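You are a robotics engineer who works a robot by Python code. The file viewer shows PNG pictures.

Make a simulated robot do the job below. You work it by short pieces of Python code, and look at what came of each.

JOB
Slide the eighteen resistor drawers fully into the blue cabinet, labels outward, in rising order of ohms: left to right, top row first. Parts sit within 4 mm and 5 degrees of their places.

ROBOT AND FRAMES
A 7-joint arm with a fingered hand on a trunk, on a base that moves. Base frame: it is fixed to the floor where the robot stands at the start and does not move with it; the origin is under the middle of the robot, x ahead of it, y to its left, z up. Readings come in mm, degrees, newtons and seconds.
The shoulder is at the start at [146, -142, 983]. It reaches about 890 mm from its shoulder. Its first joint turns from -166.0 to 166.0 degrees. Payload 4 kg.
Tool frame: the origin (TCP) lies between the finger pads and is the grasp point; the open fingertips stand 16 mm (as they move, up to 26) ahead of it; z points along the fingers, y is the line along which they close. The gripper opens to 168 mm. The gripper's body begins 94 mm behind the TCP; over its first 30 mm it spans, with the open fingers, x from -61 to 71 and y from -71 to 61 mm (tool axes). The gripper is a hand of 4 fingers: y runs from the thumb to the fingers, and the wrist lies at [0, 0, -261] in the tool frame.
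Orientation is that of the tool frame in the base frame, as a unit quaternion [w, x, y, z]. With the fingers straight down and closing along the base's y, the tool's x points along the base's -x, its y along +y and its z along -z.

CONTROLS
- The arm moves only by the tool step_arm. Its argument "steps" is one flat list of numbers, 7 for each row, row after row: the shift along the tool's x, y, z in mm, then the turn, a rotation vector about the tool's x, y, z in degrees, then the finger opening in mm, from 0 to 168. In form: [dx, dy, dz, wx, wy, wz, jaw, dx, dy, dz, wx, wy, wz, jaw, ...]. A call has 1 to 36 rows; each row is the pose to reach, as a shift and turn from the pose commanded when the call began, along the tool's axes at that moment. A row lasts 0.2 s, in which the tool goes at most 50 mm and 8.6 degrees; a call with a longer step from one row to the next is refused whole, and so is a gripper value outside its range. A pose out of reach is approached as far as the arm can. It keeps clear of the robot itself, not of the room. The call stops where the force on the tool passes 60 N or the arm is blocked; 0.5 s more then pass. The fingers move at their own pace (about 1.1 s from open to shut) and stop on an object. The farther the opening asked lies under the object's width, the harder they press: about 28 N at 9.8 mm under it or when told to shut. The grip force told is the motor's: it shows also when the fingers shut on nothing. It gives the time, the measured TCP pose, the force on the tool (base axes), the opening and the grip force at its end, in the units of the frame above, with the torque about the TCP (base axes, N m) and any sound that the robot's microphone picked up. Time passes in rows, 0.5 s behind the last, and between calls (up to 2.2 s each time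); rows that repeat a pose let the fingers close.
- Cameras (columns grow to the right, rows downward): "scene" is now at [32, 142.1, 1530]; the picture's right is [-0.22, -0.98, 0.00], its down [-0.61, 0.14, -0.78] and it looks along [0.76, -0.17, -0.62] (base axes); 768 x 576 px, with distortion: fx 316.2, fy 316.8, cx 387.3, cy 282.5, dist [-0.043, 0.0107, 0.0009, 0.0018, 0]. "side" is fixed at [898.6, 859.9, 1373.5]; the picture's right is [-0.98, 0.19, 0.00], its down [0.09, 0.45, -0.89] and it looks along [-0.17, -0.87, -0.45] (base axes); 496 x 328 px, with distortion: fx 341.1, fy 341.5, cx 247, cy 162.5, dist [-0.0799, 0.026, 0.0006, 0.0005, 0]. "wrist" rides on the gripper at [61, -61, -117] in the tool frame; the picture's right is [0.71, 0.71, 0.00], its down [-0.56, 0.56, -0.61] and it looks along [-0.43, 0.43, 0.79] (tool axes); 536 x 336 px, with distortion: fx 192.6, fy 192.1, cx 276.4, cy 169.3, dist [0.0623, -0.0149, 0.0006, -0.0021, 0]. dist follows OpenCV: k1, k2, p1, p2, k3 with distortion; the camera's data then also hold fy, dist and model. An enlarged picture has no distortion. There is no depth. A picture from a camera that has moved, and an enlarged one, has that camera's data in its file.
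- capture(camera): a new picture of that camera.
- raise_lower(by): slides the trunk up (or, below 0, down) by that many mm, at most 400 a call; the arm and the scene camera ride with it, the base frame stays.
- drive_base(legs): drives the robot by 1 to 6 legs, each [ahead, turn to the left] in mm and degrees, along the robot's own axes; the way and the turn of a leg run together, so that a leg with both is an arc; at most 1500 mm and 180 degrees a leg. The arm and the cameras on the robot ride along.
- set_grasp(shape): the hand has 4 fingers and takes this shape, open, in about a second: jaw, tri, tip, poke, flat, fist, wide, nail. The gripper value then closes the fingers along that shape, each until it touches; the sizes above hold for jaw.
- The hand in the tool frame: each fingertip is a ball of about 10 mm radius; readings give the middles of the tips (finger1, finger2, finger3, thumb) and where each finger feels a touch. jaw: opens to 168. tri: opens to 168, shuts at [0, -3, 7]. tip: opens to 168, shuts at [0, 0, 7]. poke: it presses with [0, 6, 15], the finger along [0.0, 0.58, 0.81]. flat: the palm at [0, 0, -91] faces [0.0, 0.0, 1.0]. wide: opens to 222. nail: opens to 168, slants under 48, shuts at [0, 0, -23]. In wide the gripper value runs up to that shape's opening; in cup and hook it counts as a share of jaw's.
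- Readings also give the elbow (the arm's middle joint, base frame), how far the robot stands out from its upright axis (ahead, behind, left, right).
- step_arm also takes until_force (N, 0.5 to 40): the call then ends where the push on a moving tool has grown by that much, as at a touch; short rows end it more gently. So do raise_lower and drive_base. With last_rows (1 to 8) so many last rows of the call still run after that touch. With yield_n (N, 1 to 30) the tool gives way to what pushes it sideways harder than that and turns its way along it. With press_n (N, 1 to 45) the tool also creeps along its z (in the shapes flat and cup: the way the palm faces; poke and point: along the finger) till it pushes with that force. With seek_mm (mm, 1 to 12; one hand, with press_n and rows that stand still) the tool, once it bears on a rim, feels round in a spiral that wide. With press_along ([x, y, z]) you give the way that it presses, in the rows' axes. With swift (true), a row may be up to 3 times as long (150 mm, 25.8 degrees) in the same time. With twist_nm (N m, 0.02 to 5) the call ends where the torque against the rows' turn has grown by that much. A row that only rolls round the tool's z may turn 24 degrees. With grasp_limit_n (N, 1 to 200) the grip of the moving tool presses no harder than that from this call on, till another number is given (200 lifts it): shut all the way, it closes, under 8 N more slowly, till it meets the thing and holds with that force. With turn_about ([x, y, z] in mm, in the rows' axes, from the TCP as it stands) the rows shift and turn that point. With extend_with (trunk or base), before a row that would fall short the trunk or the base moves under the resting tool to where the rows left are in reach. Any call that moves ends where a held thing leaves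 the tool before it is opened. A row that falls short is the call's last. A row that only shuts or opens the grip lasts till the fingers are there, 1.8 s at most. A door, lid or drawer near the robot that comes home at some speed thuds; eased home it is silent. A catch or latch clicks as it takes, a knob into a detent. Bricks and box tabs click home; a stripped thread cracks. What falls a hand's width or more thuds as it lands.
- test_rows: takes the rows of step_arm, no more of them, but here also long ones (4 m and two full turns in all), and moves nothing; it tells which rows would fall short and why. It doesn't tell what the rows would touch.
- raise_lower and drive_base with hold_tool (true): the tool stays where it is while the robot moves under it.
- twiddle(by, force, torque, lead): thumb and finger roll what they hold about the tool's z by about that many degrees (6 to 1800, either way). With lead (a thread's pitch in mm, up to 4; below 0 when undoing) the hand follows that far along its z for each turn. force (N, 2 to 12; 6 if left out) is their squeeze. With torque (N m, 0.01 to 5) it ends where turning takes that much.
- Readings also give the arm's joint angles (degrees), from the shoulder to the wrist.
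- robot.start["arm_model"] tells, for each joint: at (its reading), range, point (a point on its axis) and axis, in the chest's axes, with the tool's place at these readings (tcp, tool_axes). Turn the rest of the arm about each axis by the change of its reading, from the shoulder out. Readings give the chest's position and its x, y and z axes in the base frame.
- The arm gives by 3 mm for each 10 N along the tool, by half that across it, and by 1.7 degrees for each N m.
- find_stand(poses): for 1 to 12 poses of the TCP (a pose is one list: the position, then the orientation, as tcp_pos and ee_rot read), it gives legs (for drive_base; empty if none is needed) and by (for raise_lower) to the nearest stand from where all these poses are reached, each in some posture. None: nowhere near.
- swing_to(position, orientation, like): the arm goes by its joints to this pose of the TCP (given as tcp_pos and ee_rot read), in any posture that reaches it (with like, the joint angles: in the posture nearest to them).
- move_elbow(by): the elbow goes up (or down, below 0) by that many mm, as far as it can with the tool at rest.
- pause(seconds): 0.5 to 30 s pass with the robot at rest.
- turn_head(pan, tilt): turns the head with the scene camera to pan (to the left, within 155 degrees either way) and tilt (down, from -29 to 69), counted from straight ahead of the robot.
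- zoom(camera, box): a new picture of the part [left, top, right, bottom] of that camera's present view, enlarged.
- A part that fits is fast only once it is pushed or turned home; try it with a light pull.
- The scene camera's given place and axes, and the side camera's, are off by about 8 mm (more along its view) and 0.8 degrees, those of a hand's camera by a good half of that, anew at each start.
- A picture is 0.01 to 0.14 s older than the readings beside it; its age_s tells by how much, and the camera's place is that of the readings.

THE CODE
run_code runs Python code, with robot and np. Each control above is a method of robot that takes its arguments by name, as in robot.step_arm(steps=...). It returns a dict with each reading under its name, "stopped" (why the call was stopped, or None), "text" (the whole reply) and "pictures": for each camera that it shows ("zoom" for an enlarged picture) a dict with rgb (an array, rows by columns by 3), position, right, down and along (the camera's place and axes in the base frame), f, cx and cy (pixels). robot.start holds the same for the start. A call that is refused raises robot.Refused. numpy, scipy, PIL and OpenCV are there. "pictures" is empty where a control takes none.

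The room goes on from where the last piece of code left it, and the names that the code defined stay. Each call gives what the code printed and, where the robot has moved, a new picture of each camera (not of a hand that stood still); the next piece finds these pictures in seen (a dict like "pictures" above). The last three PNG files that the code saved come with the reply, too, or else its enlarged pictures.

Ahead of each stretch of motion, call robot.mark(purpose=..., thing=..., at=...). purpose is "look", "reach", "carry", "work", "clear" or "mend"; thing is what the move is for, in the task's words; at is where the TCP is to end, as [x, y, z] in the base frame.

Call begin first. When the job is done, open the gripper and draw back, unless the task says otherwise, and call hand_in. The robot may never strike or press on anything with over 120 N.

Request:
begin()

```text
The code runs in /workdir/runs/start0.
t: 0.0
tcp_pos: [422.3, -186.9, 1165.9]
ee_rot: [0.001, 0.0, 1.0, 0.001]
ft_force: [0.4, 0.4, -0.1]
wrist_torque: [0.03, -0.02, -0.02]
finger_gap: 168.1
finger_force: 0.0
shape: jaw
fingertips: [[92.9, 0.1, 6.7], [0.4, 93.2, 7.2], [-92.3, 1.0, 6.6], [0.0, -93.0, 7.6]]
joint angles: [58.8, -49.6, -6.1, 83.2, 0.0, 102.9, -99.1]
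elbow: [155.2, -143.6, 1331.6]
trunk travel left (down, up): [-547.0, 43.0]
robot x, y, heading: [2.0, 1.5, 0.1]
stands out: [526.0, 255.0, 267.0, 291.0]
chest position: [0.9, 0.1, 1064.6]
chest axes: [[1.0, 0.0, 0.0], [0.0, 1.0, 0.0], [0.0, 0.0, 1.0]]
head pan, tilt: [-12.8, 38.4]
at 0 s; pictures: scene, wrist, side
```

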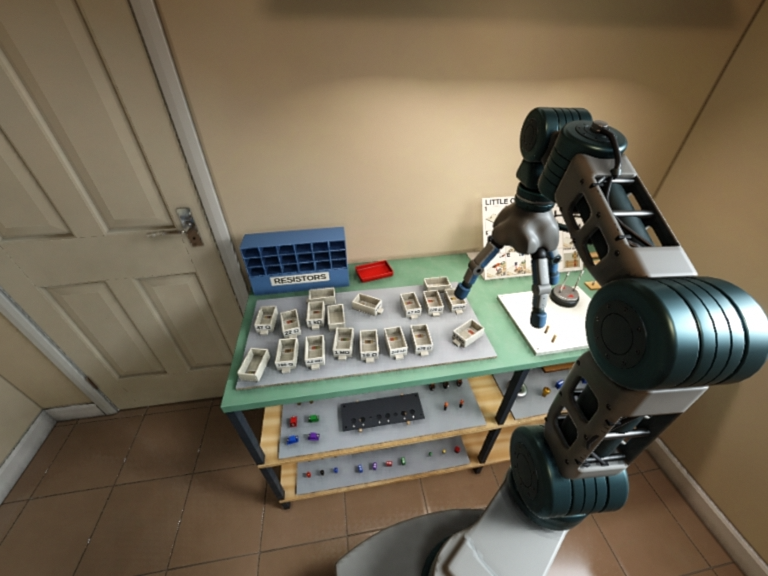

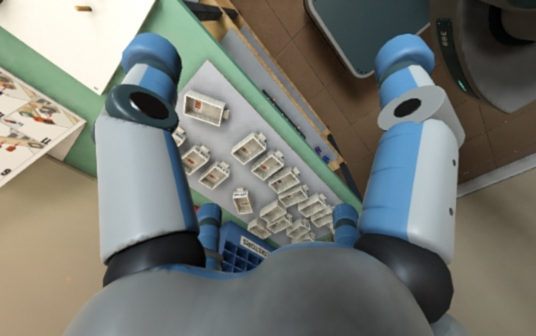

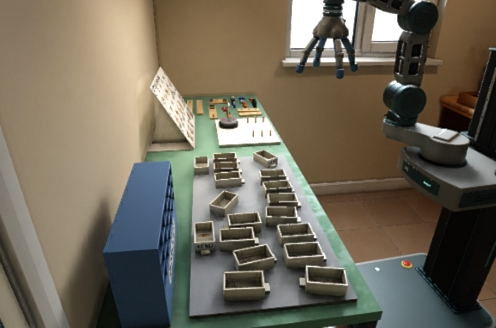

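```python
import json
print({k:v for k,v in robot.start.items() if k not in ('pictures',)})
from PIL import Image
for k,p in robot.start['pictures'].items():
    print(k,{a:b for a,b in p.items() if a!='rgb'})
z=robot.zoom(camera='scene',box=[230,270,370,400]); 
print({a:b for a,b in z['pictures']['zoom'].items() if a!='rgb'}, z['pictures']['zoom']['rgb'].shape)
z2=robot.zoom(camera='scene',box=[360,265,500,375])
z3=robot.zoom(camera='scene',box=[230,215,360,305])
```

```text
{'stopped': None, 'text': 't: 0.0\ntcp_pos: [422.3, -186.9, 1165.9]\nee_rot: [0.001, 0.0, 1.0, 0.001]\nft_force: [0.4, 0.4, -0.1]\nwrist_torque: [0.03, -0.02, -0.02]\nfinger_gap: 168.1\nfinger_force: 0.0\nshape: jaw\nfingertips: [[92.9, 0.1, 6.7], [0.4, 93.2, 7.2], [-92.3, 1.0, 6.6], [0.0, -93.0, 7.6]]\njoint angles: [58.8, -49.6, -6.1, 83.2, 0.0, 102.9, -99.1]\nelbow: [155.2, -143.6, 1331.6]\ntrunk travel left (down, up): [-547.0, 43.0]\nrobot x, y, heading: [2.0, 1.5, 0.1]\nstands out: [526.0, 255.0, 267.0, 291.0]\nchest position: [0.9, 0.1, 1064.6]\nchest axes: [[1.0, 0.0, 0.0], [0.0, 1.0, 0.0], [0.0, 0.0, 1.0]]\nhead pan, tilt: [-12.8, 38.4]', 't': 0.0, 'tcp_pos': [422.3, -186.9, 1165.9], 'ee_rot': [0.001, 0.0, 1.0, 0.001], 'ft_force': [0.4, 0.4, -0.1], 'wrist_torque': [0.03, -0.02, -0.02], 'finger_gap': 168.1, 'finger_force': 0.0, 'shape': 'jaw', 'fingertips': [[92.9, 0.1, 6.7], [0.4, 93.2, 7.2], [-92.3, 1.0, 6.6], [0.0, -93.0, 7.6]], 'joint angles': [58.8, -49.6, -6.1, 83.2, 0.0, 102.9, -99.1], 'elbow': [155.2, -143.6, 1331.6], 'trunk travel left (down, up)': [-547.0, 43.0], 'robot x, y, heading': [2.0, 1.5, 0.1], 'stands out': [526.0, 255.0, 267.0, 291.0], 'chest position': [0.9, 0.1, 1064.6], 'chest axes': [[1.0, 0.0, 0.0], [0.0, 1.0, 0.0], [0.0, 0.0, 1.0]], 'head pan, tilt': [-12.8, 38.4],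 'arm_model': {'at': [58.78, -49.63, -6.1, 83.24, -0.02, 102.85, -99.14], 'range': [[-164.0, 164.0], [-135.0, 135.0], [-84.0, 118.0], [2.0, 147.0], [-84.0, 84.0], [-115.0, 115.0], [-172.0, 172.0]], 'point': [[60.0, 0.0, -159.7], [146.0, -141.9, -79.7], [146.0, -141.9, 0.1], [153.8, -143.2, 264.7], [349.5, -174.7, 346.8], [421.6, -186.3, 363.4], [421.6, -186.3, 293.4]], 'axis': [[0.0, 0.0, -1.0], [0.0, 0.0, -1.0], [0.1591, 0.9873, 0.0], [0.1591, 0.9873, 0.0], [0.2196, -0.0354, -0.9749], [0.1587, 0.9873, -0.0001], [0.0, -0.0001, -1.0]], 'slides': [False, False, False, False, False, False, False], 'tcp': [421.6, -186.3, 102.7], 'tool_axes': [[-1.0, -0.0001, 0.0], [-0.0001, 1.0, -0.0001], [0.0, -0.0001, -1.0]]}}
scene {'position': array([  32. ,  142.1, 1530. ]), 'right': array([-0.2214, -0.9752,  0.    ]), 'down': array([-0.6053,  0.1375, -0.784 ]), 'along': array([ 0.7646, -0.1736, -0.6207]), 'f': 316.2, 'cx': 387.3, 'cy': 282.5, 'fy': 316.8, 'dist': array([-0.043 ,  0.0107,  0.0009,  0.0018,  0.    ]), 'model': 'radial', 'age_s': 0.05}
wrist {'position': array([ 360.3, -246.6, 1282.5]), 'right': array([-7.072e-01,  7.070e-01, -2.000e-04]), 'down': array([0.5575, 0.5578, 0.6149]), 'along': array([ 0.4348,  0.4347, -0.7886]), 'f': 192.6, 'cx': 276.4, 'cy': 169.3, 'fy': 192.1, 'dist': array([ 0.0623, -0.0149,  0.0006, -0.0021,  0.    ]), 'model': 'radial', 'age_s': 0.042}
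side {'position': array([ 898.6,  859.9, 1373.5]), 'right': array([-0.9812,  0.1929,  0.    ]), 'down': array([ 0.0875,  0.4451, -0.8912]), 'along': array([-0.1719, -0.8744, -0.4536]), 'f': 341.1, 'cx': 247.0, 'cy': 162.5, 'fy': 341.5, 'dist': array([-0.0799,  0.026 ,  0.0006,  0.0005,  0.    ]), 'model': 'radial', 'age_s': 0.043}
{'position': array([  32. ,  142.1, 1530. ]), 'right': array([-0.2214, -0.9752,  0.    ]), 'down': array([-0.6053,  0.1375, -0.784 ]), 'along': array([ 0.7646, -0.1736, -0.6207]), 'f': 1381.1, 'cx': 771.7, 'cy': 55.4, 'age_s': 0.05} (576, 768, 3)
at 0 s; pictures: 002_zoom.png, 003_zoom.png, 004_zoom.png
```

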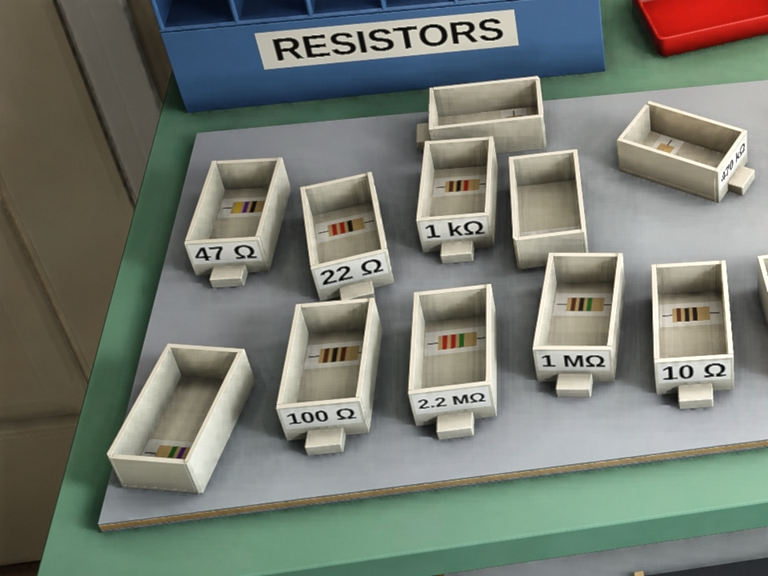

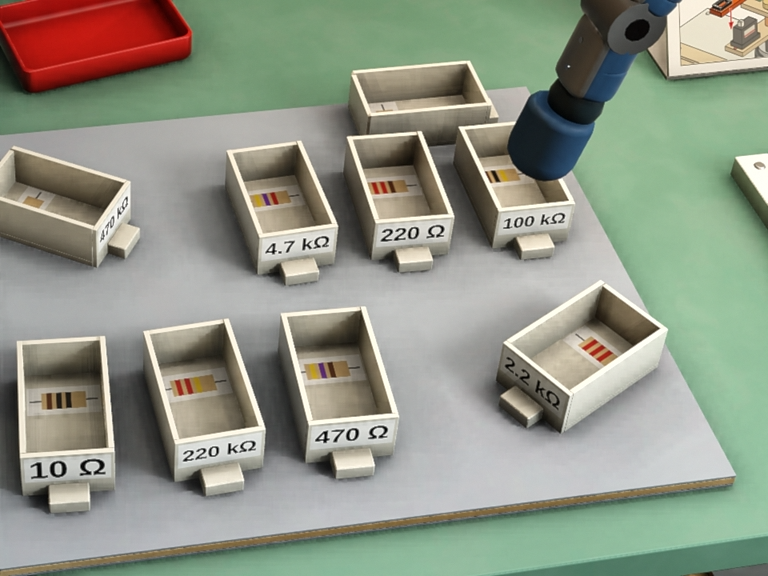

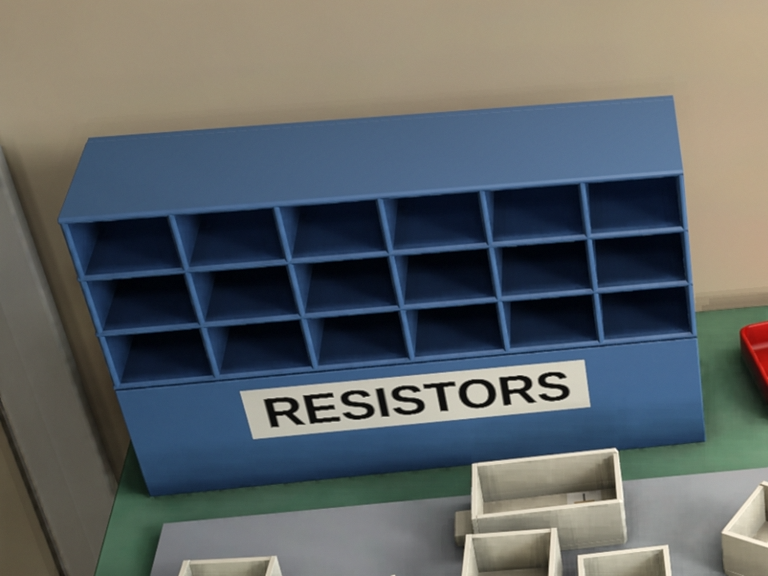

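```python
Z={}
Z['s1']=z['pictures']['zoom'];Z['s2']=z2['pictures']['zoom'];Z['s3']=z3['pictures']['zoom']
Z['d1']=robot.zoom(camera='side',box=[180,215,370,325])['pictures']['zoom']
Z['d2']=robot.zoom(camera='side',box=[180,140,320,235])['pictures']['zoom']
Z['d3']=robot.zoom(camera='side',box=[80,150,250,328])['pictures']['zoom']
for k in Z: print(k,Z[k]['rgb'].shape,Z[k]['f'],Z[k]['cx'],Z[k]['cy'])
```

```text
s1 (576, 768, 3) 1381.1 771.7 55.4
s2 (576, 768, 3) 1647.3 160.1 91.7
s3 (576, 768, 3) 1833.2 926.3 420.6
d1 (324, 496, 3) 870.0 174.2 -117.3
d2 (324, 496, 3) 1159.2 237.8 76.7
d3 (324, 496, 3) 602.0 397.8 22.4
at 0 s; pictures: 005_zoom.png, 006_zoom.png, 007_zoom.png
```

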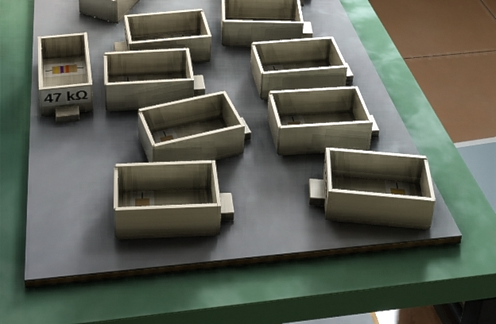

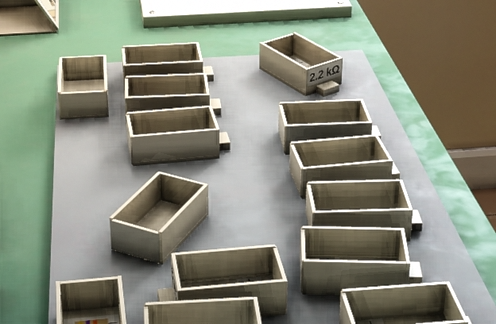

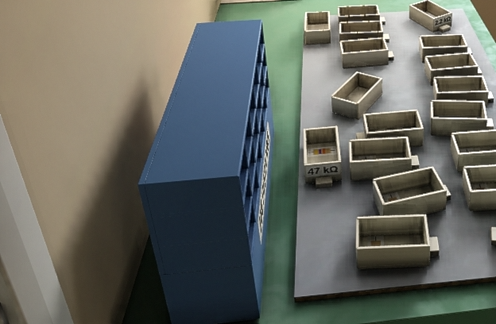

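```python
import cv2, pickle, os
from scipy.spatial.transform import Rotation as Rot
from scipy.optimize import least_squares
def zoom(cam,box):
    return robot.zoom(camera=cam,box=[float(b) for b in box])['pictures']['zoom']
def camR(p): return np.array([p['right'],p['down'],p['along']],float)
def ray(p,u,v):
    if 'dist' in p and p['dist'] is not None:
        K=np.array([[p['f'],0,p['cx']],[0,p.get('fy',p['f']),p['cy']],[0,0,1.]])
        xy=cv2.undistortPoints(np.array([[[u,v]]],float),K,np.array(p['dist'],float))[0,0]
    else: xy=[(u-p['cx'])/p['f'],(v-p['cy'])/p['f']]
    d=camR(p).T@np.array([xy[0],xy[1],1.]); return d/np.linalg.norm(d)
def proj(p,X):
    X=np.atleast_2d(X).astype(float); c=(X-p['position'])@camR(p).T
    x=c[:,0]/c[:,2]; y=c[:,1]/c[:,2]
    if 'dist' in p and p['dist'] is not None:
        k1,k2,p1,p2,k3=p['dist']; r2=x*x+y*y; k=1+k1*r2+k2*r2*r2+k3*r2**3
        x,y=x*k+2*p1*x*y+p2*(r2+2*x*x), y*k+p1*(r2+2*y*y)+2*p2*x*y
    return np.c_[p['f']*x+p['cx'],p.get('fy',p['f'])*y+p['cy']]
def onz(p,u,v,z):
    d=ray(p,u,v); return p['position']+d*(z-p['position'][2])/d[2]
def tri(obs):
    A=np.zeros((3,3));b=np.zeros(3)
    for p,u,v in obs:
        d=ray(p,u,v);M=np.eye(3)-np.outer(d,d);A+=M;b+=M@p['position']
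    X=np.linalg.solve(A,b)
    return X,[float(np.linalg.norm(np.cross(X-p['position'],ray(p,u,v)))) for p,u,v in obs]
np.set_printoptions(precision=1,suppress=True,linewidth=160)
print('mat FL',tri([(Z['s1'],99,524),(Z['d1'],461,236)]))
print('mat BL',tri([(Z['s1'],198,132),(Z['d1'],25,279)]))
print('mat BR',tri([(Z['s2'],527,87),(Z['d2'],56,64)]))
print('mat FR',tri([(Z['s2'],735,476),(Z['d2'],362,50)]))
print('cab top FL',tri([(Z['s3'],60,219),(Z['d3'],239,176)]))
print('cab top BL',tri([(Z['s3'],90,138),(Z['d3'],138,183)]))
print('cab top FR',tri([(Z['s3'],683,172),(Z['d3'],262,20)]))
print('cab top BR',tri([(Z['s3'],673,96),(Z['d3'],196,23)]))
print('cab bot FL',tri([(Z['s3'],150,495),(Z['d3'],259,318)]))
print('47 rim',[tri([(Z['s1'],a,b),(Z['d1'],c,d)]) for a,b,c,d in [(185,241,220,205),(257,237,215,160),(283,157,115,164),(213,160,113,209)]])
Z['h1']=zoom('scene',[440,190,600,340])
Z['h2']=zoom('side',[280,0,380,85])
Z['a']=zoom('scene',[262,320,358,392])
```

```text
mat FL (array([577.9, 424.3, 807. ]), [2.4067029425226476, 2.4067029425227258])
mat BL (array([921.9, 400.3, 812.3]), [0.4945624051737822, 0.4945624051734087])
mat BR (array([ 874.9, -317.5,  800.7]), [1.8414536439153046, 1.8414536439153606])
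mat FR (array([ 527.5, -295. ,  797.1]), [2.6449927394153714, 2.644992739415359])
cab top FL (array([959.3, 412.5, 999.3]), [1.0698162242979372, 1.0698162242977982])
cab top BL (array([1047.1,  407. , 1000.6]), [0.28571805948509843, 0.28571805948488455])
cab top FR (array([941.4,  77.8, 993.3]), [2.542947964160875, 2.5429479641611743])
cab top BR (array([1031.1,   72.7,  994.3]), [1.9922127597732513, 1.9922127597728896])
cab bot FL (array([960. , 414. , 804.7]), [0.9975148992094824, 0.997514899209323])
47 rim [(array([768.7, 387. , 842.6]), [0.7926544867902036, 0.7926544867901998]), (array([761.6, 339.4, 842.4]), [0.39113743611568946, 0.3911374361155292]), (array([843.3, 326.4, 841. ]), [0.2923783548856833, 0.2923783548855966]), (array([850.7, 375.4, 842.5]), [1.2906057475680128, 1.2906057475681774])]
at 0 s; pictures: 008_zoom.png, 009_zoom.png, 010_zoom.png
```

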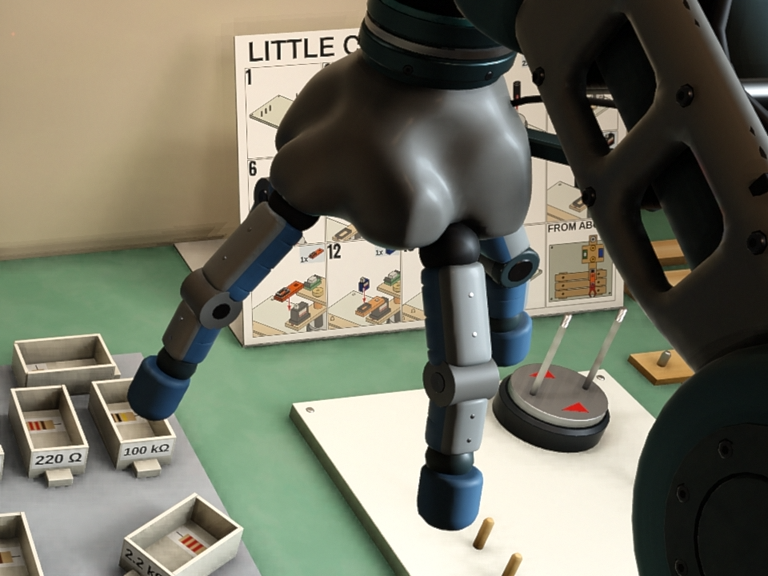

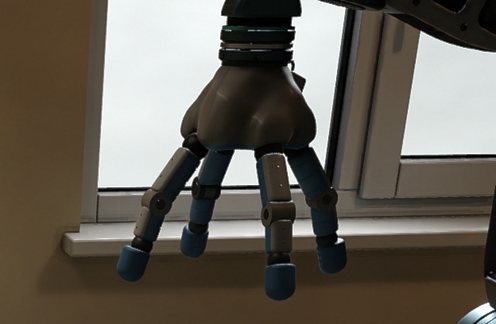

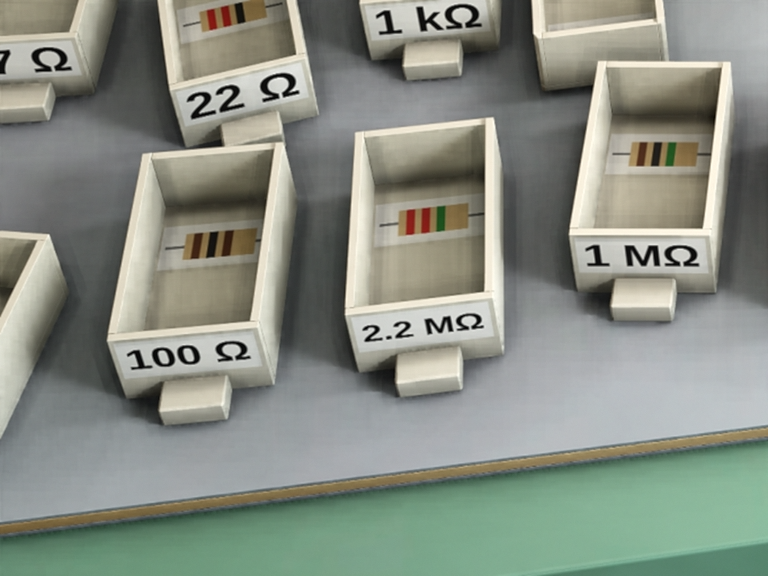

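```python
Z['b']=zoom('scene',[200,340,540,576])
Z['c']=zoom('scene',[232,340,282,392])
Z['e']=zoom('side',[300,150,496,328])
```

```text
at 0 s; pictures: 011_zoom.png, 012_zoom.png, 013_zoom.png
```

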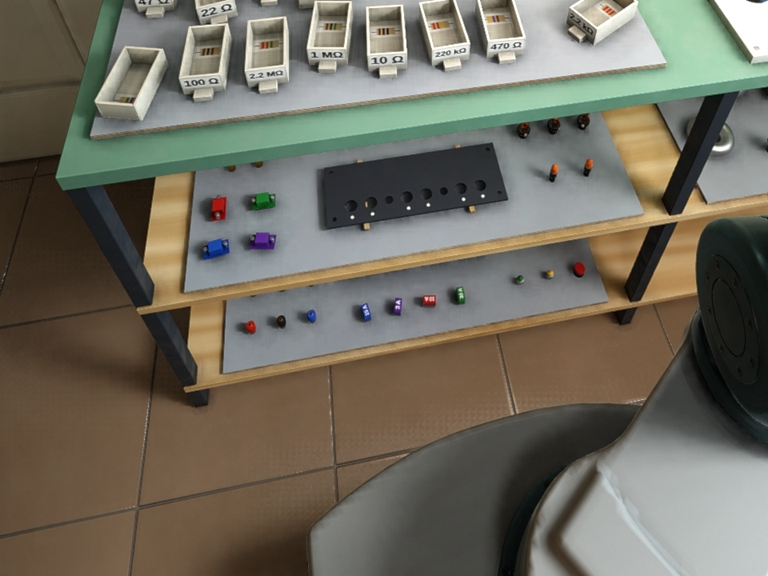

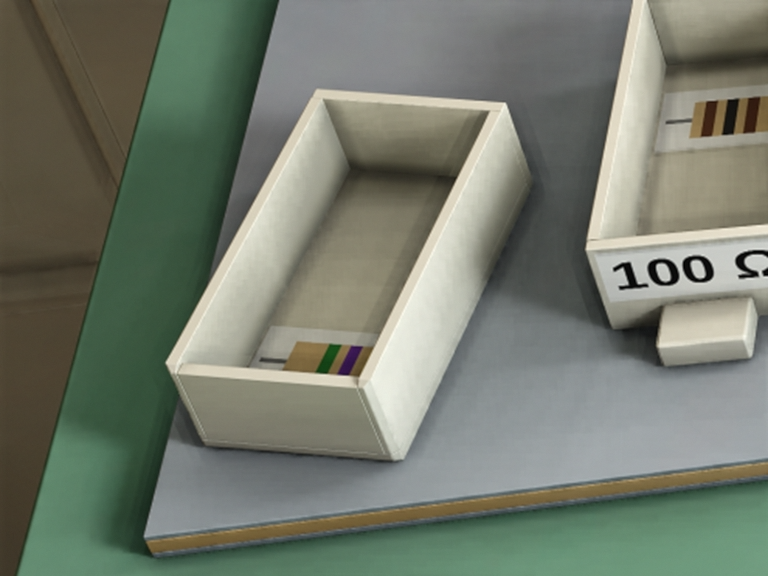

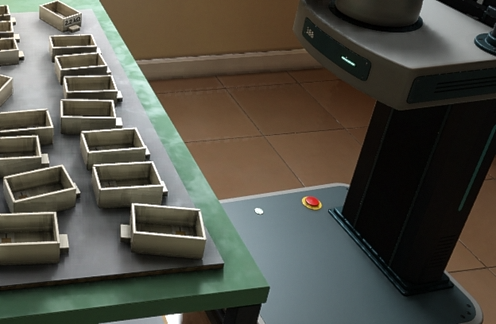

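```python
print('table FL',tri([(Z['b'],57,178),(Z['e'],269,287)]))
for nm,u,v in [('table front r',768,63),('table front m',400,118)]: print(nm,onz(Z['b'],u,v,792))
print('foot L',onz(Z['b'],191,406,0),onz(Z['b'],208,404,0),'foot M',onz(Z['b'],618,324,0))
# shelves: assume x equal to leg front
for u,v in [(138,311),(184,389),(680,217),(640,305)]:
    print([onz(Z['b'],u,v,z).round() for z in (100,130,160,420,450,480)])
w=robot.start['pictures']['wrist']; s=robot.start['pictures']['side']
for z in (180,220,260,300): print(z,[onz(w,u,v,z).round() for u,v in [(305,5),(340,55),(362,77),(375,72)]], [onz(Z['e'],u,v,z).round() for u,v in [(222,201),(345,186),(482,320),(265,320)]])
Z['w1']=zoom('wrist',[280,0,460,112])
V0={}
for nm,box in dict(a=[230,315,358,411],b=[330,300,458,396],c=[385,265,513,361],d=[245,270,373,366],e=[232,215,360,311]).items():
    V0[nm]=zoom('scene',box)
S0={}
for nm,box in dict(a=[210,255,293,310],b=[285,250,368,305],c=[185,205,268,260],d=[255,205,338,260],e=[185,145,268,200],f=[240,145,323,200],g=[200,175,283,230],h=[95,215,178,270],i=[115,155,198,210],j=[105,273,188,328]).items():
    S0[nm]=zoom('side',box)
W0={}
for nm,box in dict(a=[170,55,260,111],b=[175,115,265,171],c=[225,125,315,181],d=[215,175,305,231],e=[260,170,350,226],f=[210,215,300,271]).items():
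    W0[nm]=zoom('wrist',box)
H0={'s':Z['h1'],'d':Z['h2'],'s2':zoom('scene',[445,250,573,346])}
Image.fromarray(Z['w1']['rgb']).save('w1.png')
Image.fromarray(np.vstack([np.hstack([W0['a']['rgb'],W0['b']['rgb']]),np.hstack([W0['d']['rgb'],W0['f']['rgb']])])).save('w2.png')
Image.fromarray(V0['e']['rgb']).save('w3.png')
```

```text
table FL (array([536.8, 457. , 796.9]), [2.772243689886686, 2.772243689886578])
table front r [ 503.6 -432.8  792. ]
table front m [529.1  62.1 792. ]
foot L [541.3 474.8   0. ] [537.5 444.    0. ] foot M [ 493.8 -360.3    0. ]
[array([688., 558., 100.]), array([674., 549., 130.]), array([660., 540., 160.]), array([541., 465., 420.]), array([527., 456., 450.]), array([514., 447., 480.])]
[array([537., 466., 100.]), array([526., 459., 130.]), array([516., 452., 160.]), array([424., 394., 420.]), array([413., 387., 450.]), array([403., 380., 480.])]
[array([ 626., -545.,  100.]), array([ 613., -531.,  130.]), array([ 601., -517.,  160.]), array([ 493., -392.,  420.]), array([ 480., -377.,  450.]), array([ 468., -363.,  480.])]
[array([ 485., -383.,  100.]), array([ 476., -372.,  130.]), array([ 466., -361.,  160.]), array([ 384., -266.,  420.]), array([ 374., -255.,  450.]), array([ 365., -244.,  480.])]
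180 [array([ 251., -182.,  180.]), array([246.,  79., 180.]), array([221., 245., 180.]), array([163., 271., 180.])] [array([ 127., -261.,  180.]), array([-249., -248.,  180.]), array([-266.,  192.,  180.]), array([209.,  98., 180.])]
220 [array([ 255., -184.,  220.]), array([250.,  67., 220.]), array([226., 227., 220.]), array([171., 252., 220.])] [array([ 153., -224.,  220.]), array([-210., -211.,  220.]), array([-227.,  214.,  220.]), array([232., 124., 220.])]
260 [array([ 259., -187.,  260.]), array([254.,  56., 260.]), array([231., 209., 260.]), array([178., 233., 260.])] [array([ 179., -186.,  260.]), array([-172., -174.,  260.]), array([-188.,  237.,  260.]), array([256., 149., 260.])]
300 [array([ 263., -189.,  300.]), array([259.,  44., 300.]), array([236., 191., 300.]), array([185., 214., 300.])] [array([ 205., -148.,  300.]), array([-133., -137.,  300.]), array([-149.,  259.,  300.]), array([279., 175., 300.])]
at 0 s; pictures: w1.png, w2.png, w3.png
```

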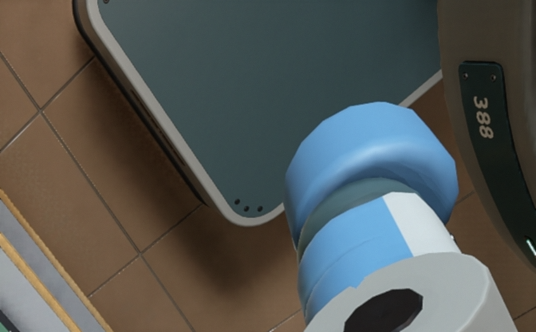

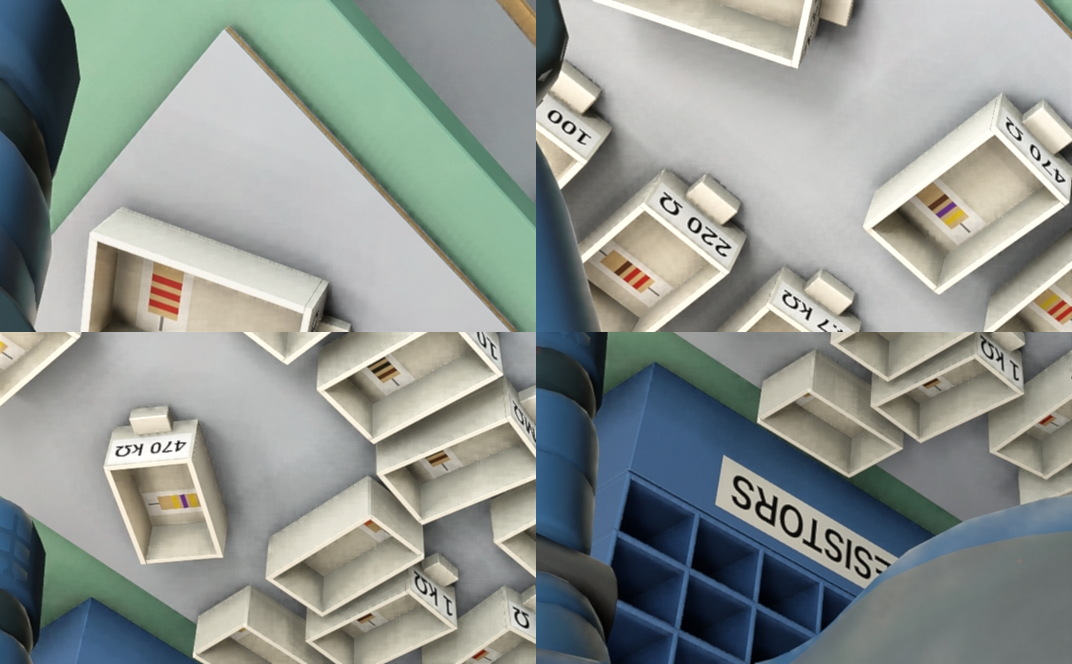

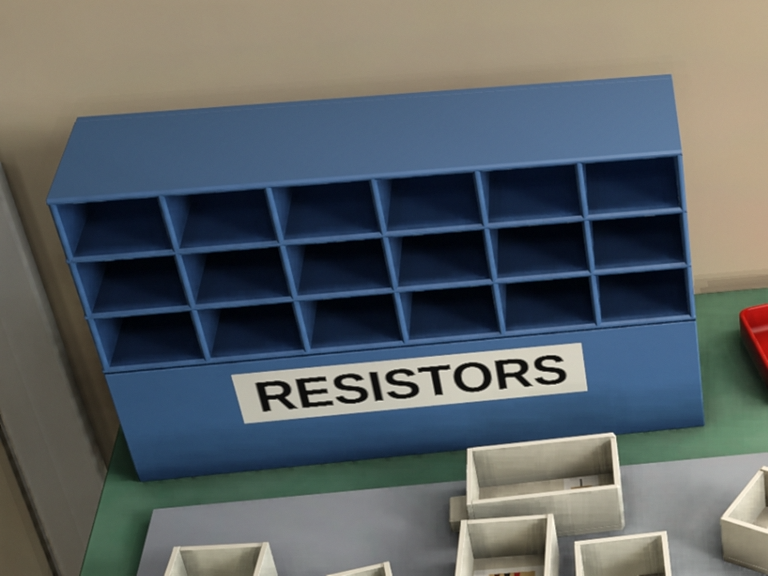

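```python
AM=robot.start['arm_model']
def Rtool(psi,lean=0.):
    # tool y points along heading psi (deg); lean>0 tips the fingers forward (wrist goes back)
    y=np.array([np.cos(np.radians(psi)),np.sin(np.radians(psi)),0]);z=np.array([0,0,-1.]);x=np.cross(y,z)
    return np.c_[x,y,z]@Rot.from_rotvec([-np.radians(lean),0,0]).as_matrix()
def quat(R):
    q=Rot.from_matrix(R).as_quat(); return [float(q[3]),float(q[0]),float(q[1]),float(q[2])]
def qR(q): return Rot.from_quat([q[1],q[2],q[3],q[0]]).as_matrix()
print(Rtool(0,30))
def fk(q):
    R=np.eye(3);t=np.zeros(3);pts=[]
    for i in range(7):
        a=np.array(AM['axis'][i]);a=a/np.linalg.norm(a);p=np.array(AM['point'][i]);pts.append(R@p+t)
        Ri=Rot.from_rotvec(a*np.radians(q[i]-AM['at'][i])).as_matrix()
        t=R@(p-Ri@p)+t;R=R@Ri
    return R@np.array(AM['tcp'])+t,R@np.array(AM['tool_axes']).T,pts
lo=np.array(AM['range'])[:,0];hi=np.array(AM['range'])[:,1]
def ik(P,R,base,hz,q0=None):
    Rb=Rot.from_euler('z',base[2],degrees=True).as_matrix();Pl=Rb.T@(np.array(P)-[base[0],base[1],hz]);Rl=Rb.T@R
    q0=np.array(AM['at'] if q0 is None else q0)
    def f(q):
        p,r,_=fk(q);return np.r_[p-Pl,200*Rot.from_matrix(r.T@Rl).as_rotvec(),0.01*(q-q0)]
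    s=least_squares(f,np.clip(q0,lo+1,hi-1),bounds=(lo,hi));return s.x,np.linalg.norm(s.fun[:6])
P=[('c1top',[895,385,1010],-3),('c6top',[880,108,1010],-3),('c1bot',[895,385,915],-3),('rightback',[835,-280,835],87),('100k',[735,-250,835],-3),('4.7M',[675,370,835],172),('back',[810,165,835],172),('10',[595,50,835],-8),('2.2k',[585,-190,835],-58),('47kside',[860,210,835],-3)]
for base in [(230,60,-3.4),(235,130,-3.4)]:
    print(base)
    for nm,p,psi in P:
        q,e=ik(p,Rtool(psi),base,1100);print(nm,q,round(e,1))
print(robot.find_stand(poses=[list(map(float,p))+quat(Rtool(psi)) for nm,p,psi in P])['text'])
```

```text
[[ 0.   0.9  0.5]
 [ 1.   0.   0. ]
 [ 0.   0.5 -0.9]]
(230, 60, -3.4)
c1top [-24.9  -9.2  58.9  25.    0.1  96.1  33.6] 0.0
c6top [ 20.6 -39.3  31.5  72.4   0.   76.1  18.2] 0.0
c1bot [-14.  -23.4  60.2  41.6   0.   78.2  37. ] 0.0
rightback [  55.6  -36.1   55.9   66.2    0.    57.9 -109.9] 0.0
100k [ 59.8 -40.1  37.1 101.6   0.   41.2 -20.1] 0.0
4.7M [  22.7  -84.7   45.9   85.1    0.    49.  -113.4] 0.0
back [  38.9  -71.3   46.2   84.7    0.    49.2 -143. ] 0.0
10 [  73.5 -107.    23.2  127.2    0.    29.6   38.1] 0.0
2.2k [ 23.5  22.4  11.7 147.    0.   21.3   8.7] 0.0
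47kside [ 19.6 -50.6  49.5  78.3   0.   52.2  30.6] 0.0
(235, 130, -3.4)
c1top [ -5.4 -28.3  46.2  47.9   0.2  85.9  33.1] 0.0
c6top [ 26.8 -38.6  29.5  75.6   0.   74.9  11.4] 0.0
c1bot [  0.  -35.1  51.7  57.2   0.   71.1  34.7] 0.0
rightback [  53.8  -26.6   62.9   52.8    0.    64.3 -117.7] 0.0
100k [ 61.9 -34.   42.4  91.7   0.   45.9 -28.3] 0.0
4.7M [  32.7  -90.3   40.1   96.     0.    43.8 -117.8] 0.0
back [  46.3  -71.7   43.5   89.7    0.    46.8 -150. ] 0.0
10 [ 70.4 -91.9  17.4 137.4   0.   25.2  26.1] 0.0
2.2k [ 55.6 -18.6  17.6 137.    0.   25.4  17.6] 0.0
47kside [ 27.1 -52.2  46.2  84.6   0.   49.2  24.7] 0.0
legs: None
by: None
at 0 s; pictures: scene, wrist, side
```

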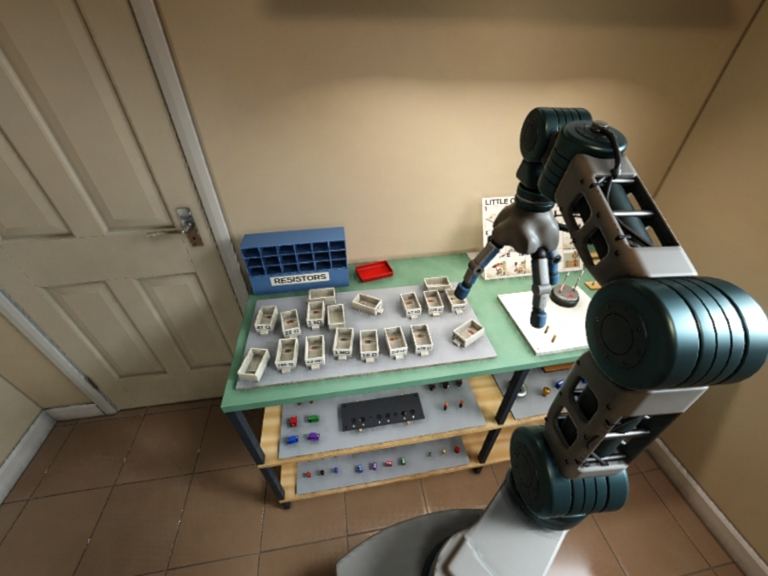

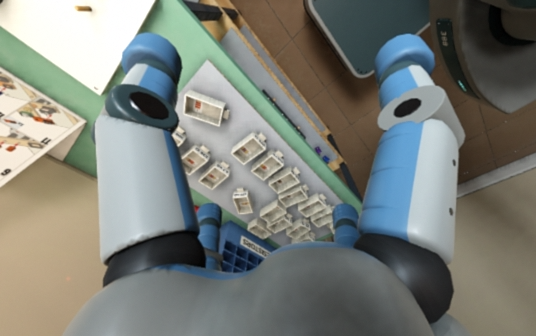

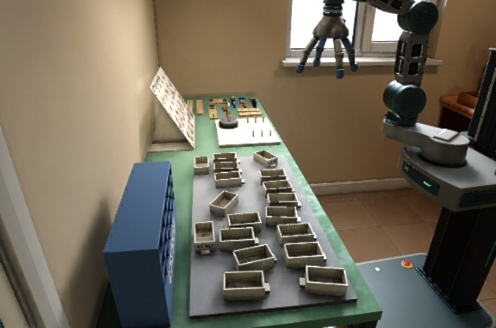

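```python
for nm,p,psi in P:
    r=robot.find_stand(poses=[list(map(float,p))+quat(Rtool(psi))]);print(nm,r.get('legs'),r.get('by'))
for idx in [(0,1,2),(0,1,2,7,8),(0,1,2,5,6,7,8,9),(0,1,2,4,5,6,7,8,9),(1,3)]:
    r=robot.find_stand(poses=[list(map(float,P[i][1]))+quat(Rtool(P[i][2])) for i in idx]);print(idx,r.get('legs'),r.get('by'))
```

```text
c1top [[0.0, 59.0], [874.6, 0.0], [0.0, -59.0]] 0.0
c6top [[0.0, 45.0], [318.2, 0.0], [0.0, -45.0]] 0.0
c1bot [[0.0, 63.4], [838.5, 0.0], [0.0, -63.4]] 0.0
rightback [[0.0, -45.0], [212.1, 0.0], [0.0, 60.0]] 0.0
100k [[150.0, 0.0]] 0.0
4.7M [[0.0, 56.3], [270.4, 0.0], [0.0, -56.3]] 0.0
back [[0.0, 45.0], [318.2, 0.0], [0.0, -45.0]] 0.0
10 [] 0.0
2.2k [] 0.0
47kside [[0.0, 53.1], [375.0, 0.0], [0.0, -53.1]] 0.0
(0, 1, 2) [[0.0, 48.0], [1009.0, 0.0], [0.0, -63.0]] 0.0
(0, 1, 2, 7, 8) None None
(0, 1, 2, 5, 6, 7, 8, 9) None None
(0, 1, 2, 4, 5, 6, 7, 8, 9) None None
(1, 3) [[0.0, -18.4], [237.2, 0.0], [0.0, 108.4]] 0.0
at 0 s; pictures: scene, wrist, side
```

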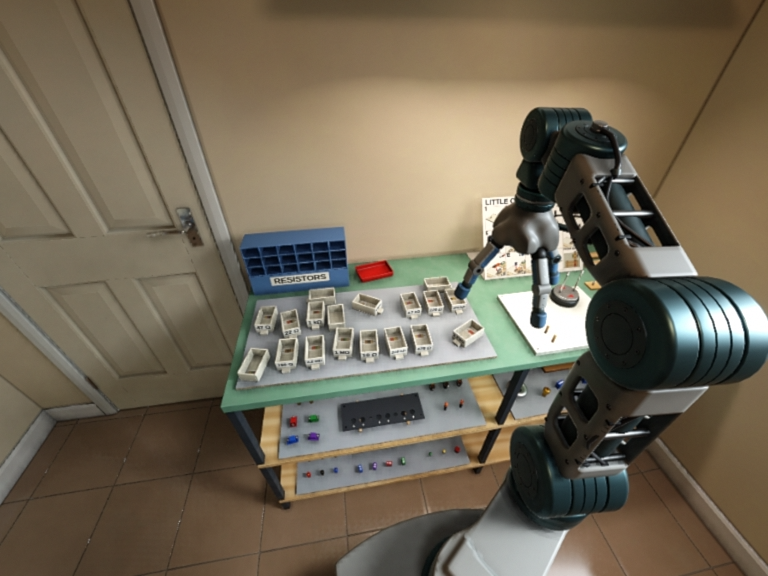

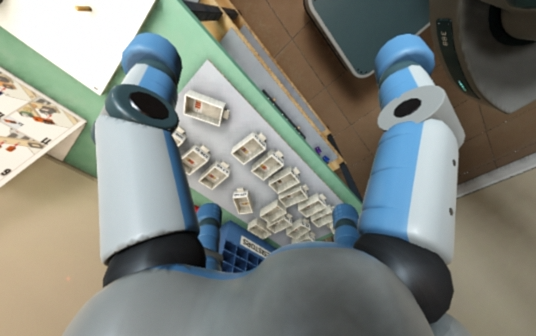

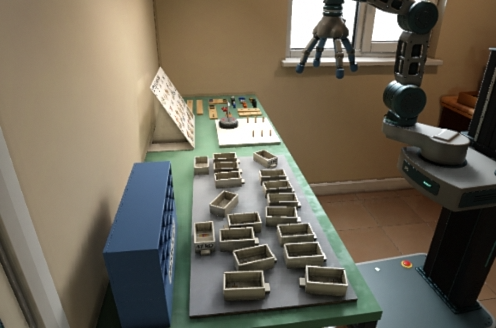

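```python
def rows_for(poses,p0,R0):
    out=[]
    for p,R,g in poses:
        out+=list(R0.T@(np.array(p,float)-p0))+list(np.degrees(Rot.from_matrix(R0.T@R).as_rotvec()))+[g]
    return [float(x) for x in out]
p0=np.array(robot.start['tcp_pos']);R0=qR(robot.start['ee_rot'])
for tgt in [(650,0,900),(700,0,900),(740,0,900),(660,255,1010),(660,255,915),(650,-20,1010),(600,-410,835)]:
    r=robot.test_rows(steps=rows_for([(tgt,Rtool(0),168)],p0,R0));print(tgt,r['text'])
```

```text
(650, 0, 900) every row is in reach
fingertips at the last pose, as now bent (base frame): [[649.0, 93.0, 892.0], [742.0, 0.0, 892.0], [649.0, -93.0, 892.0], [556.0, 0.0, 892.0]]
(700, 0, 900) every row is in reach
fingertips at the last pose, as now bent (base frame): [[699.0, 93.0, 892.0], [792.0, 0.0, 892.0], [699.0, -93.0, 892.0], [606.0, 0.0, 892.0]]
(740, 0, 900) every row is in reach
fingertips at the last pose, as now bent (base frame): [[739.0, 93.0, 892.0], [832.0, 0.0, 892.0], [739.0, -93.0, 892.0], [646.0, 0.0, 892.0]]
(660, 255, 1010) every row is in reach
fingertips at the last pose, as now bent (base frame): [[659.0, 348.0, 1001.0], [752.0, 255.0, 1001.0], [659.0, 162.0, 1002.0], [566.0, 255.0, 1002.0]]
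(660, 255, 915) every row is in reach
fingertips at the last pose, as now bent (base frame): [[659.0, 348.0, 906.0], [752.0, 255.0, 906.0], [659.0, 162.0, 907.0], [566.0, 255.0, 907.0]]
(650, -20, 1010) every row is in reach
fingertips at the last pose, as now bent (base frame): [[649.0, 73.0, 1002.0], [742.0, -20.0, 1002.0], [649.0, -113.0, 1002.0], [556.0, -20.0, 1002.0]]
(600, -410, 835) every row is in reach
fingertips at the last pose, as now bent (base frame): [[599.0, -317.0, 828.0], [692.0, -410.0, 828.0], [599.0, -503.0, 828.0], [506.0, -410.0, 828.0]]
at 0 s; pictures: scene, wrist, side
```

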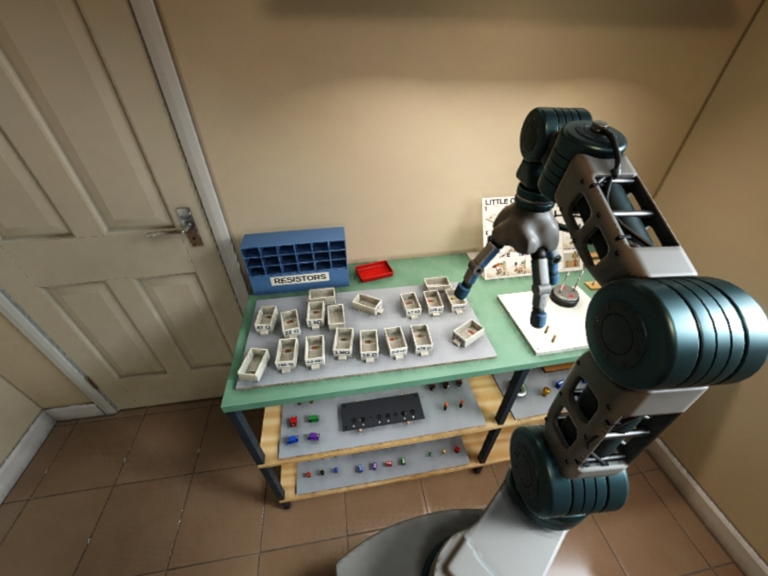

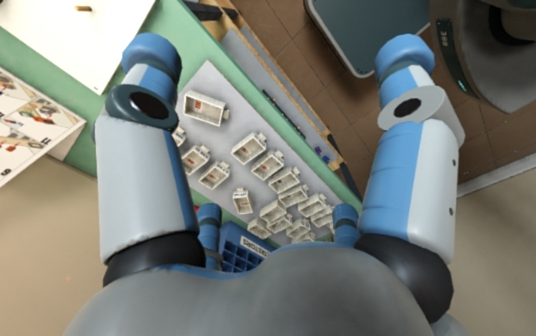

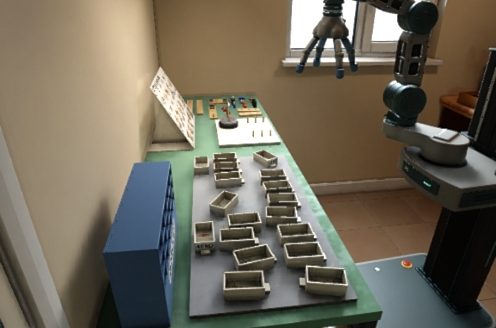

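```python
def simlegs(legs,s=(2,1.5,0.1)):
    x,y,h=s;h=np.radians(h);tr=[]
    for L,a in legs:
        n=50
        for i in range(n):
            h+=np.radians(a)/n/2;x+=L/n*np.cos(h);y+=L/n*np.sin(h);h+=np.radians(a)/n/2;tr.append((x,y,h))
    return np.array(tr)
def mk(v): return [[v[0],v[1]],[v[0]*1.15,-v[1]-3.5],[50,0]]
s=least_squares(lambda v: simlegs(mk(v))[-1,:2]-[225,125],[110,65]);legs=np.round(mk(s.x),1).tolist();print(legs)
tr=simlegs(legs)
cl=[]
for x,y,h in tr:
    for cx_,cy_ in [(255,267),(255,-267)]:
        X=x+cx_*np.cos(h)-cy_*np.sin(h);Y=y+cx_*np.sin(h)+cy_*np.cos(h);cl.append(512+0.057*Y-X)
print('min clearance',min(cl),'final',cl[-2:])
Rb=Rot.from_euler('z',-3.4,degrees=True).as_matrix()
for nm,p,psi in P:
    pl=Rb.T@(np.array(p)-[215,125,0]);r=robot.test_rows(steps=rows_for([(pl,Rtool(psi+3.4),20)],p0,R0));print(nm,r['text'].split('fingertips')[0].strip())
```

```text
[[107.4, 74.0], [123.5, -77.5], [50.0, 0.0]]
min clearance 34.30434410676662 final [np.float64(38.09956058304067), np.float64(39.38474019026182)]
c1top every row is in reach
c6top every row is in reach
c1bot every row is in reach
rightback every row is in reach
100k every row is in reach
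4.7M every row is in reach
back every row is in reach
10 every row is in reach
2.2k every row is in reach
47kside every row is in reach
at 0 s; pictures: scene, wrist, side
```

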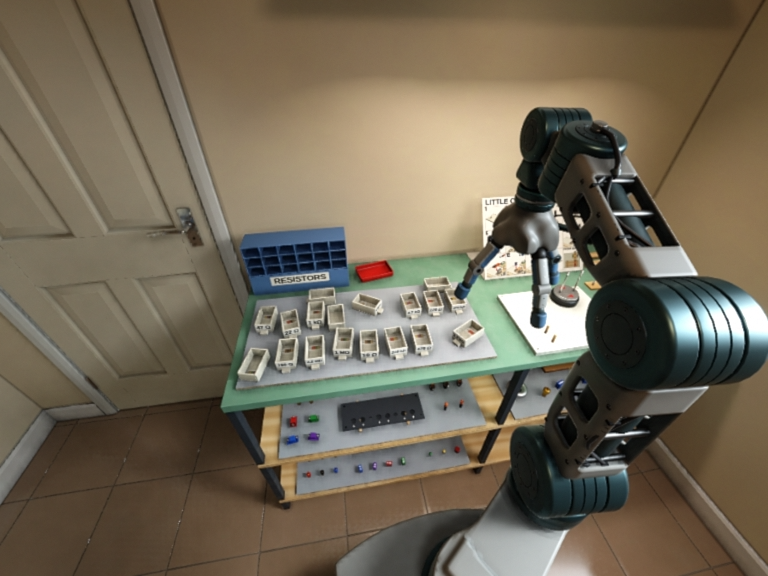

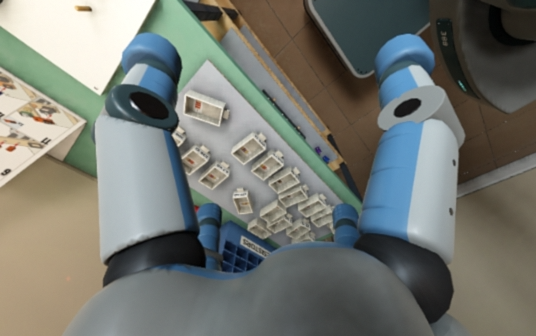

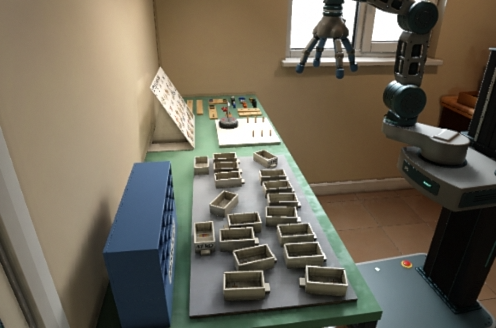

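```python
robot.mark(purpose='reach',thing='the resistor drawers on the bench',at=[635,-87,1166])
r=robot.drive_base(legs=legs);print(r['text']);last=r
```

```text
t: 7.8
tcp_pos: [634.3, -85.4, 1166.5]
ee_rot: [-0.001, 0.026, 1.0, 0.0]
ft_force: [-0.6, 0.1, 0.4]
wrist_torque: [-0.01, 0.03, -0.03]
finger_gap: 168.1
finger_force: 0.0
shape: jaw
fingertips: [[92.9, 0.1, 6.7], [0.4, 93.2, 7.2], [-92.3, 1.0, 6.6], [0.0, -93.0, 7.6]]
joint angles: [58.7, -49.5, -6.1, 83.3, 0.0, 102.9, -99.2]
elbow: [368.8, -26.6, 1328.2]
trunk travel left (down, up): [-547.0, 43.0]
robot x, y, heading: [227.6, 124.5, -2.9]
stands out: [526.0, 256.0, 267.0, 291.0]
chest position: [223.3, 123.2, 1063.5]
chest axes: [[0.9986, -0.0528, 0.0003], [0.0528, 0.9986, 0.0], [-0.0003, 0.0, 1.0]]
head pan, tilt: [-12.8, 38.4]
at 8 s; pictures: scene, wrist, side
```

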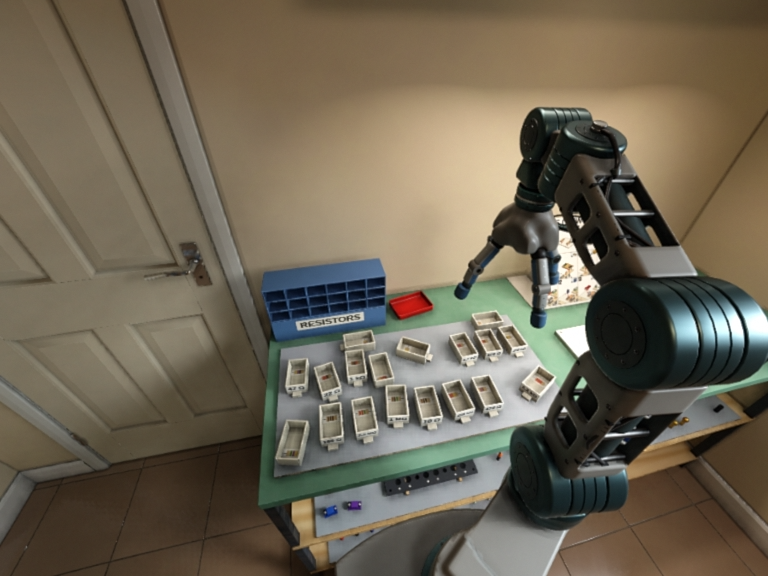

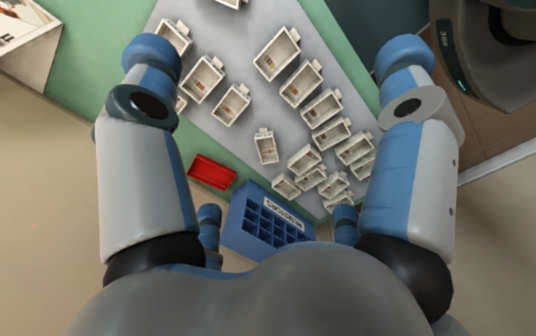

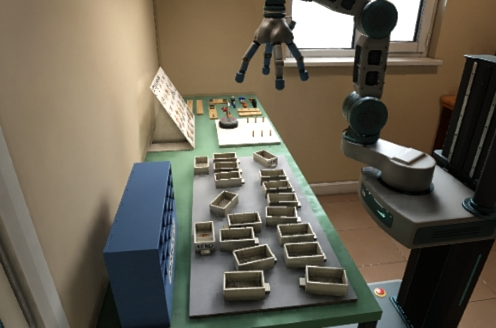

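```python
V1={}
for nm,box in dict(a=[262,385,390,481],b=[372,360,500,456],c=[440,300,568,410],d=[275,320,403,416],e=[258,250,394,352],f=[335,300,463,396]).items():
    V1[nm]=zoom('scene',box)
W1={}
for nm,box in dict(a=[150,10,260,130],b=[240,20,350,90],c=[280,70,380,135],d=[240,115,340,180],e=[265,150,365,215],f=[215,175,325,262]).items():
    W1[nm]=zoom('wrist',box)
H1={'d':zoom('side',[225,20,325,95]),'s':zoom('scene',[445,250,573,346])}
full1=dict(seen)
t1=zoom('scene',[362,348,402,392]);t2=zoom('scene',[466,304,510,336])
Image.fromarray(np.hstack([t1['rgb'],t2['rgb']])).save('w1.png')
Image.fromarray(np.hstack([V1['a']['rgb'],V1['b']['rgb']])).save('w2.png')
Image.fromarray(np.hstack([V1['e']['rgb'],V1['c']['rgb']])).save('w3.png')
```

```text
at 8 s; pictures: w1.png, w2.png, w3.png
```

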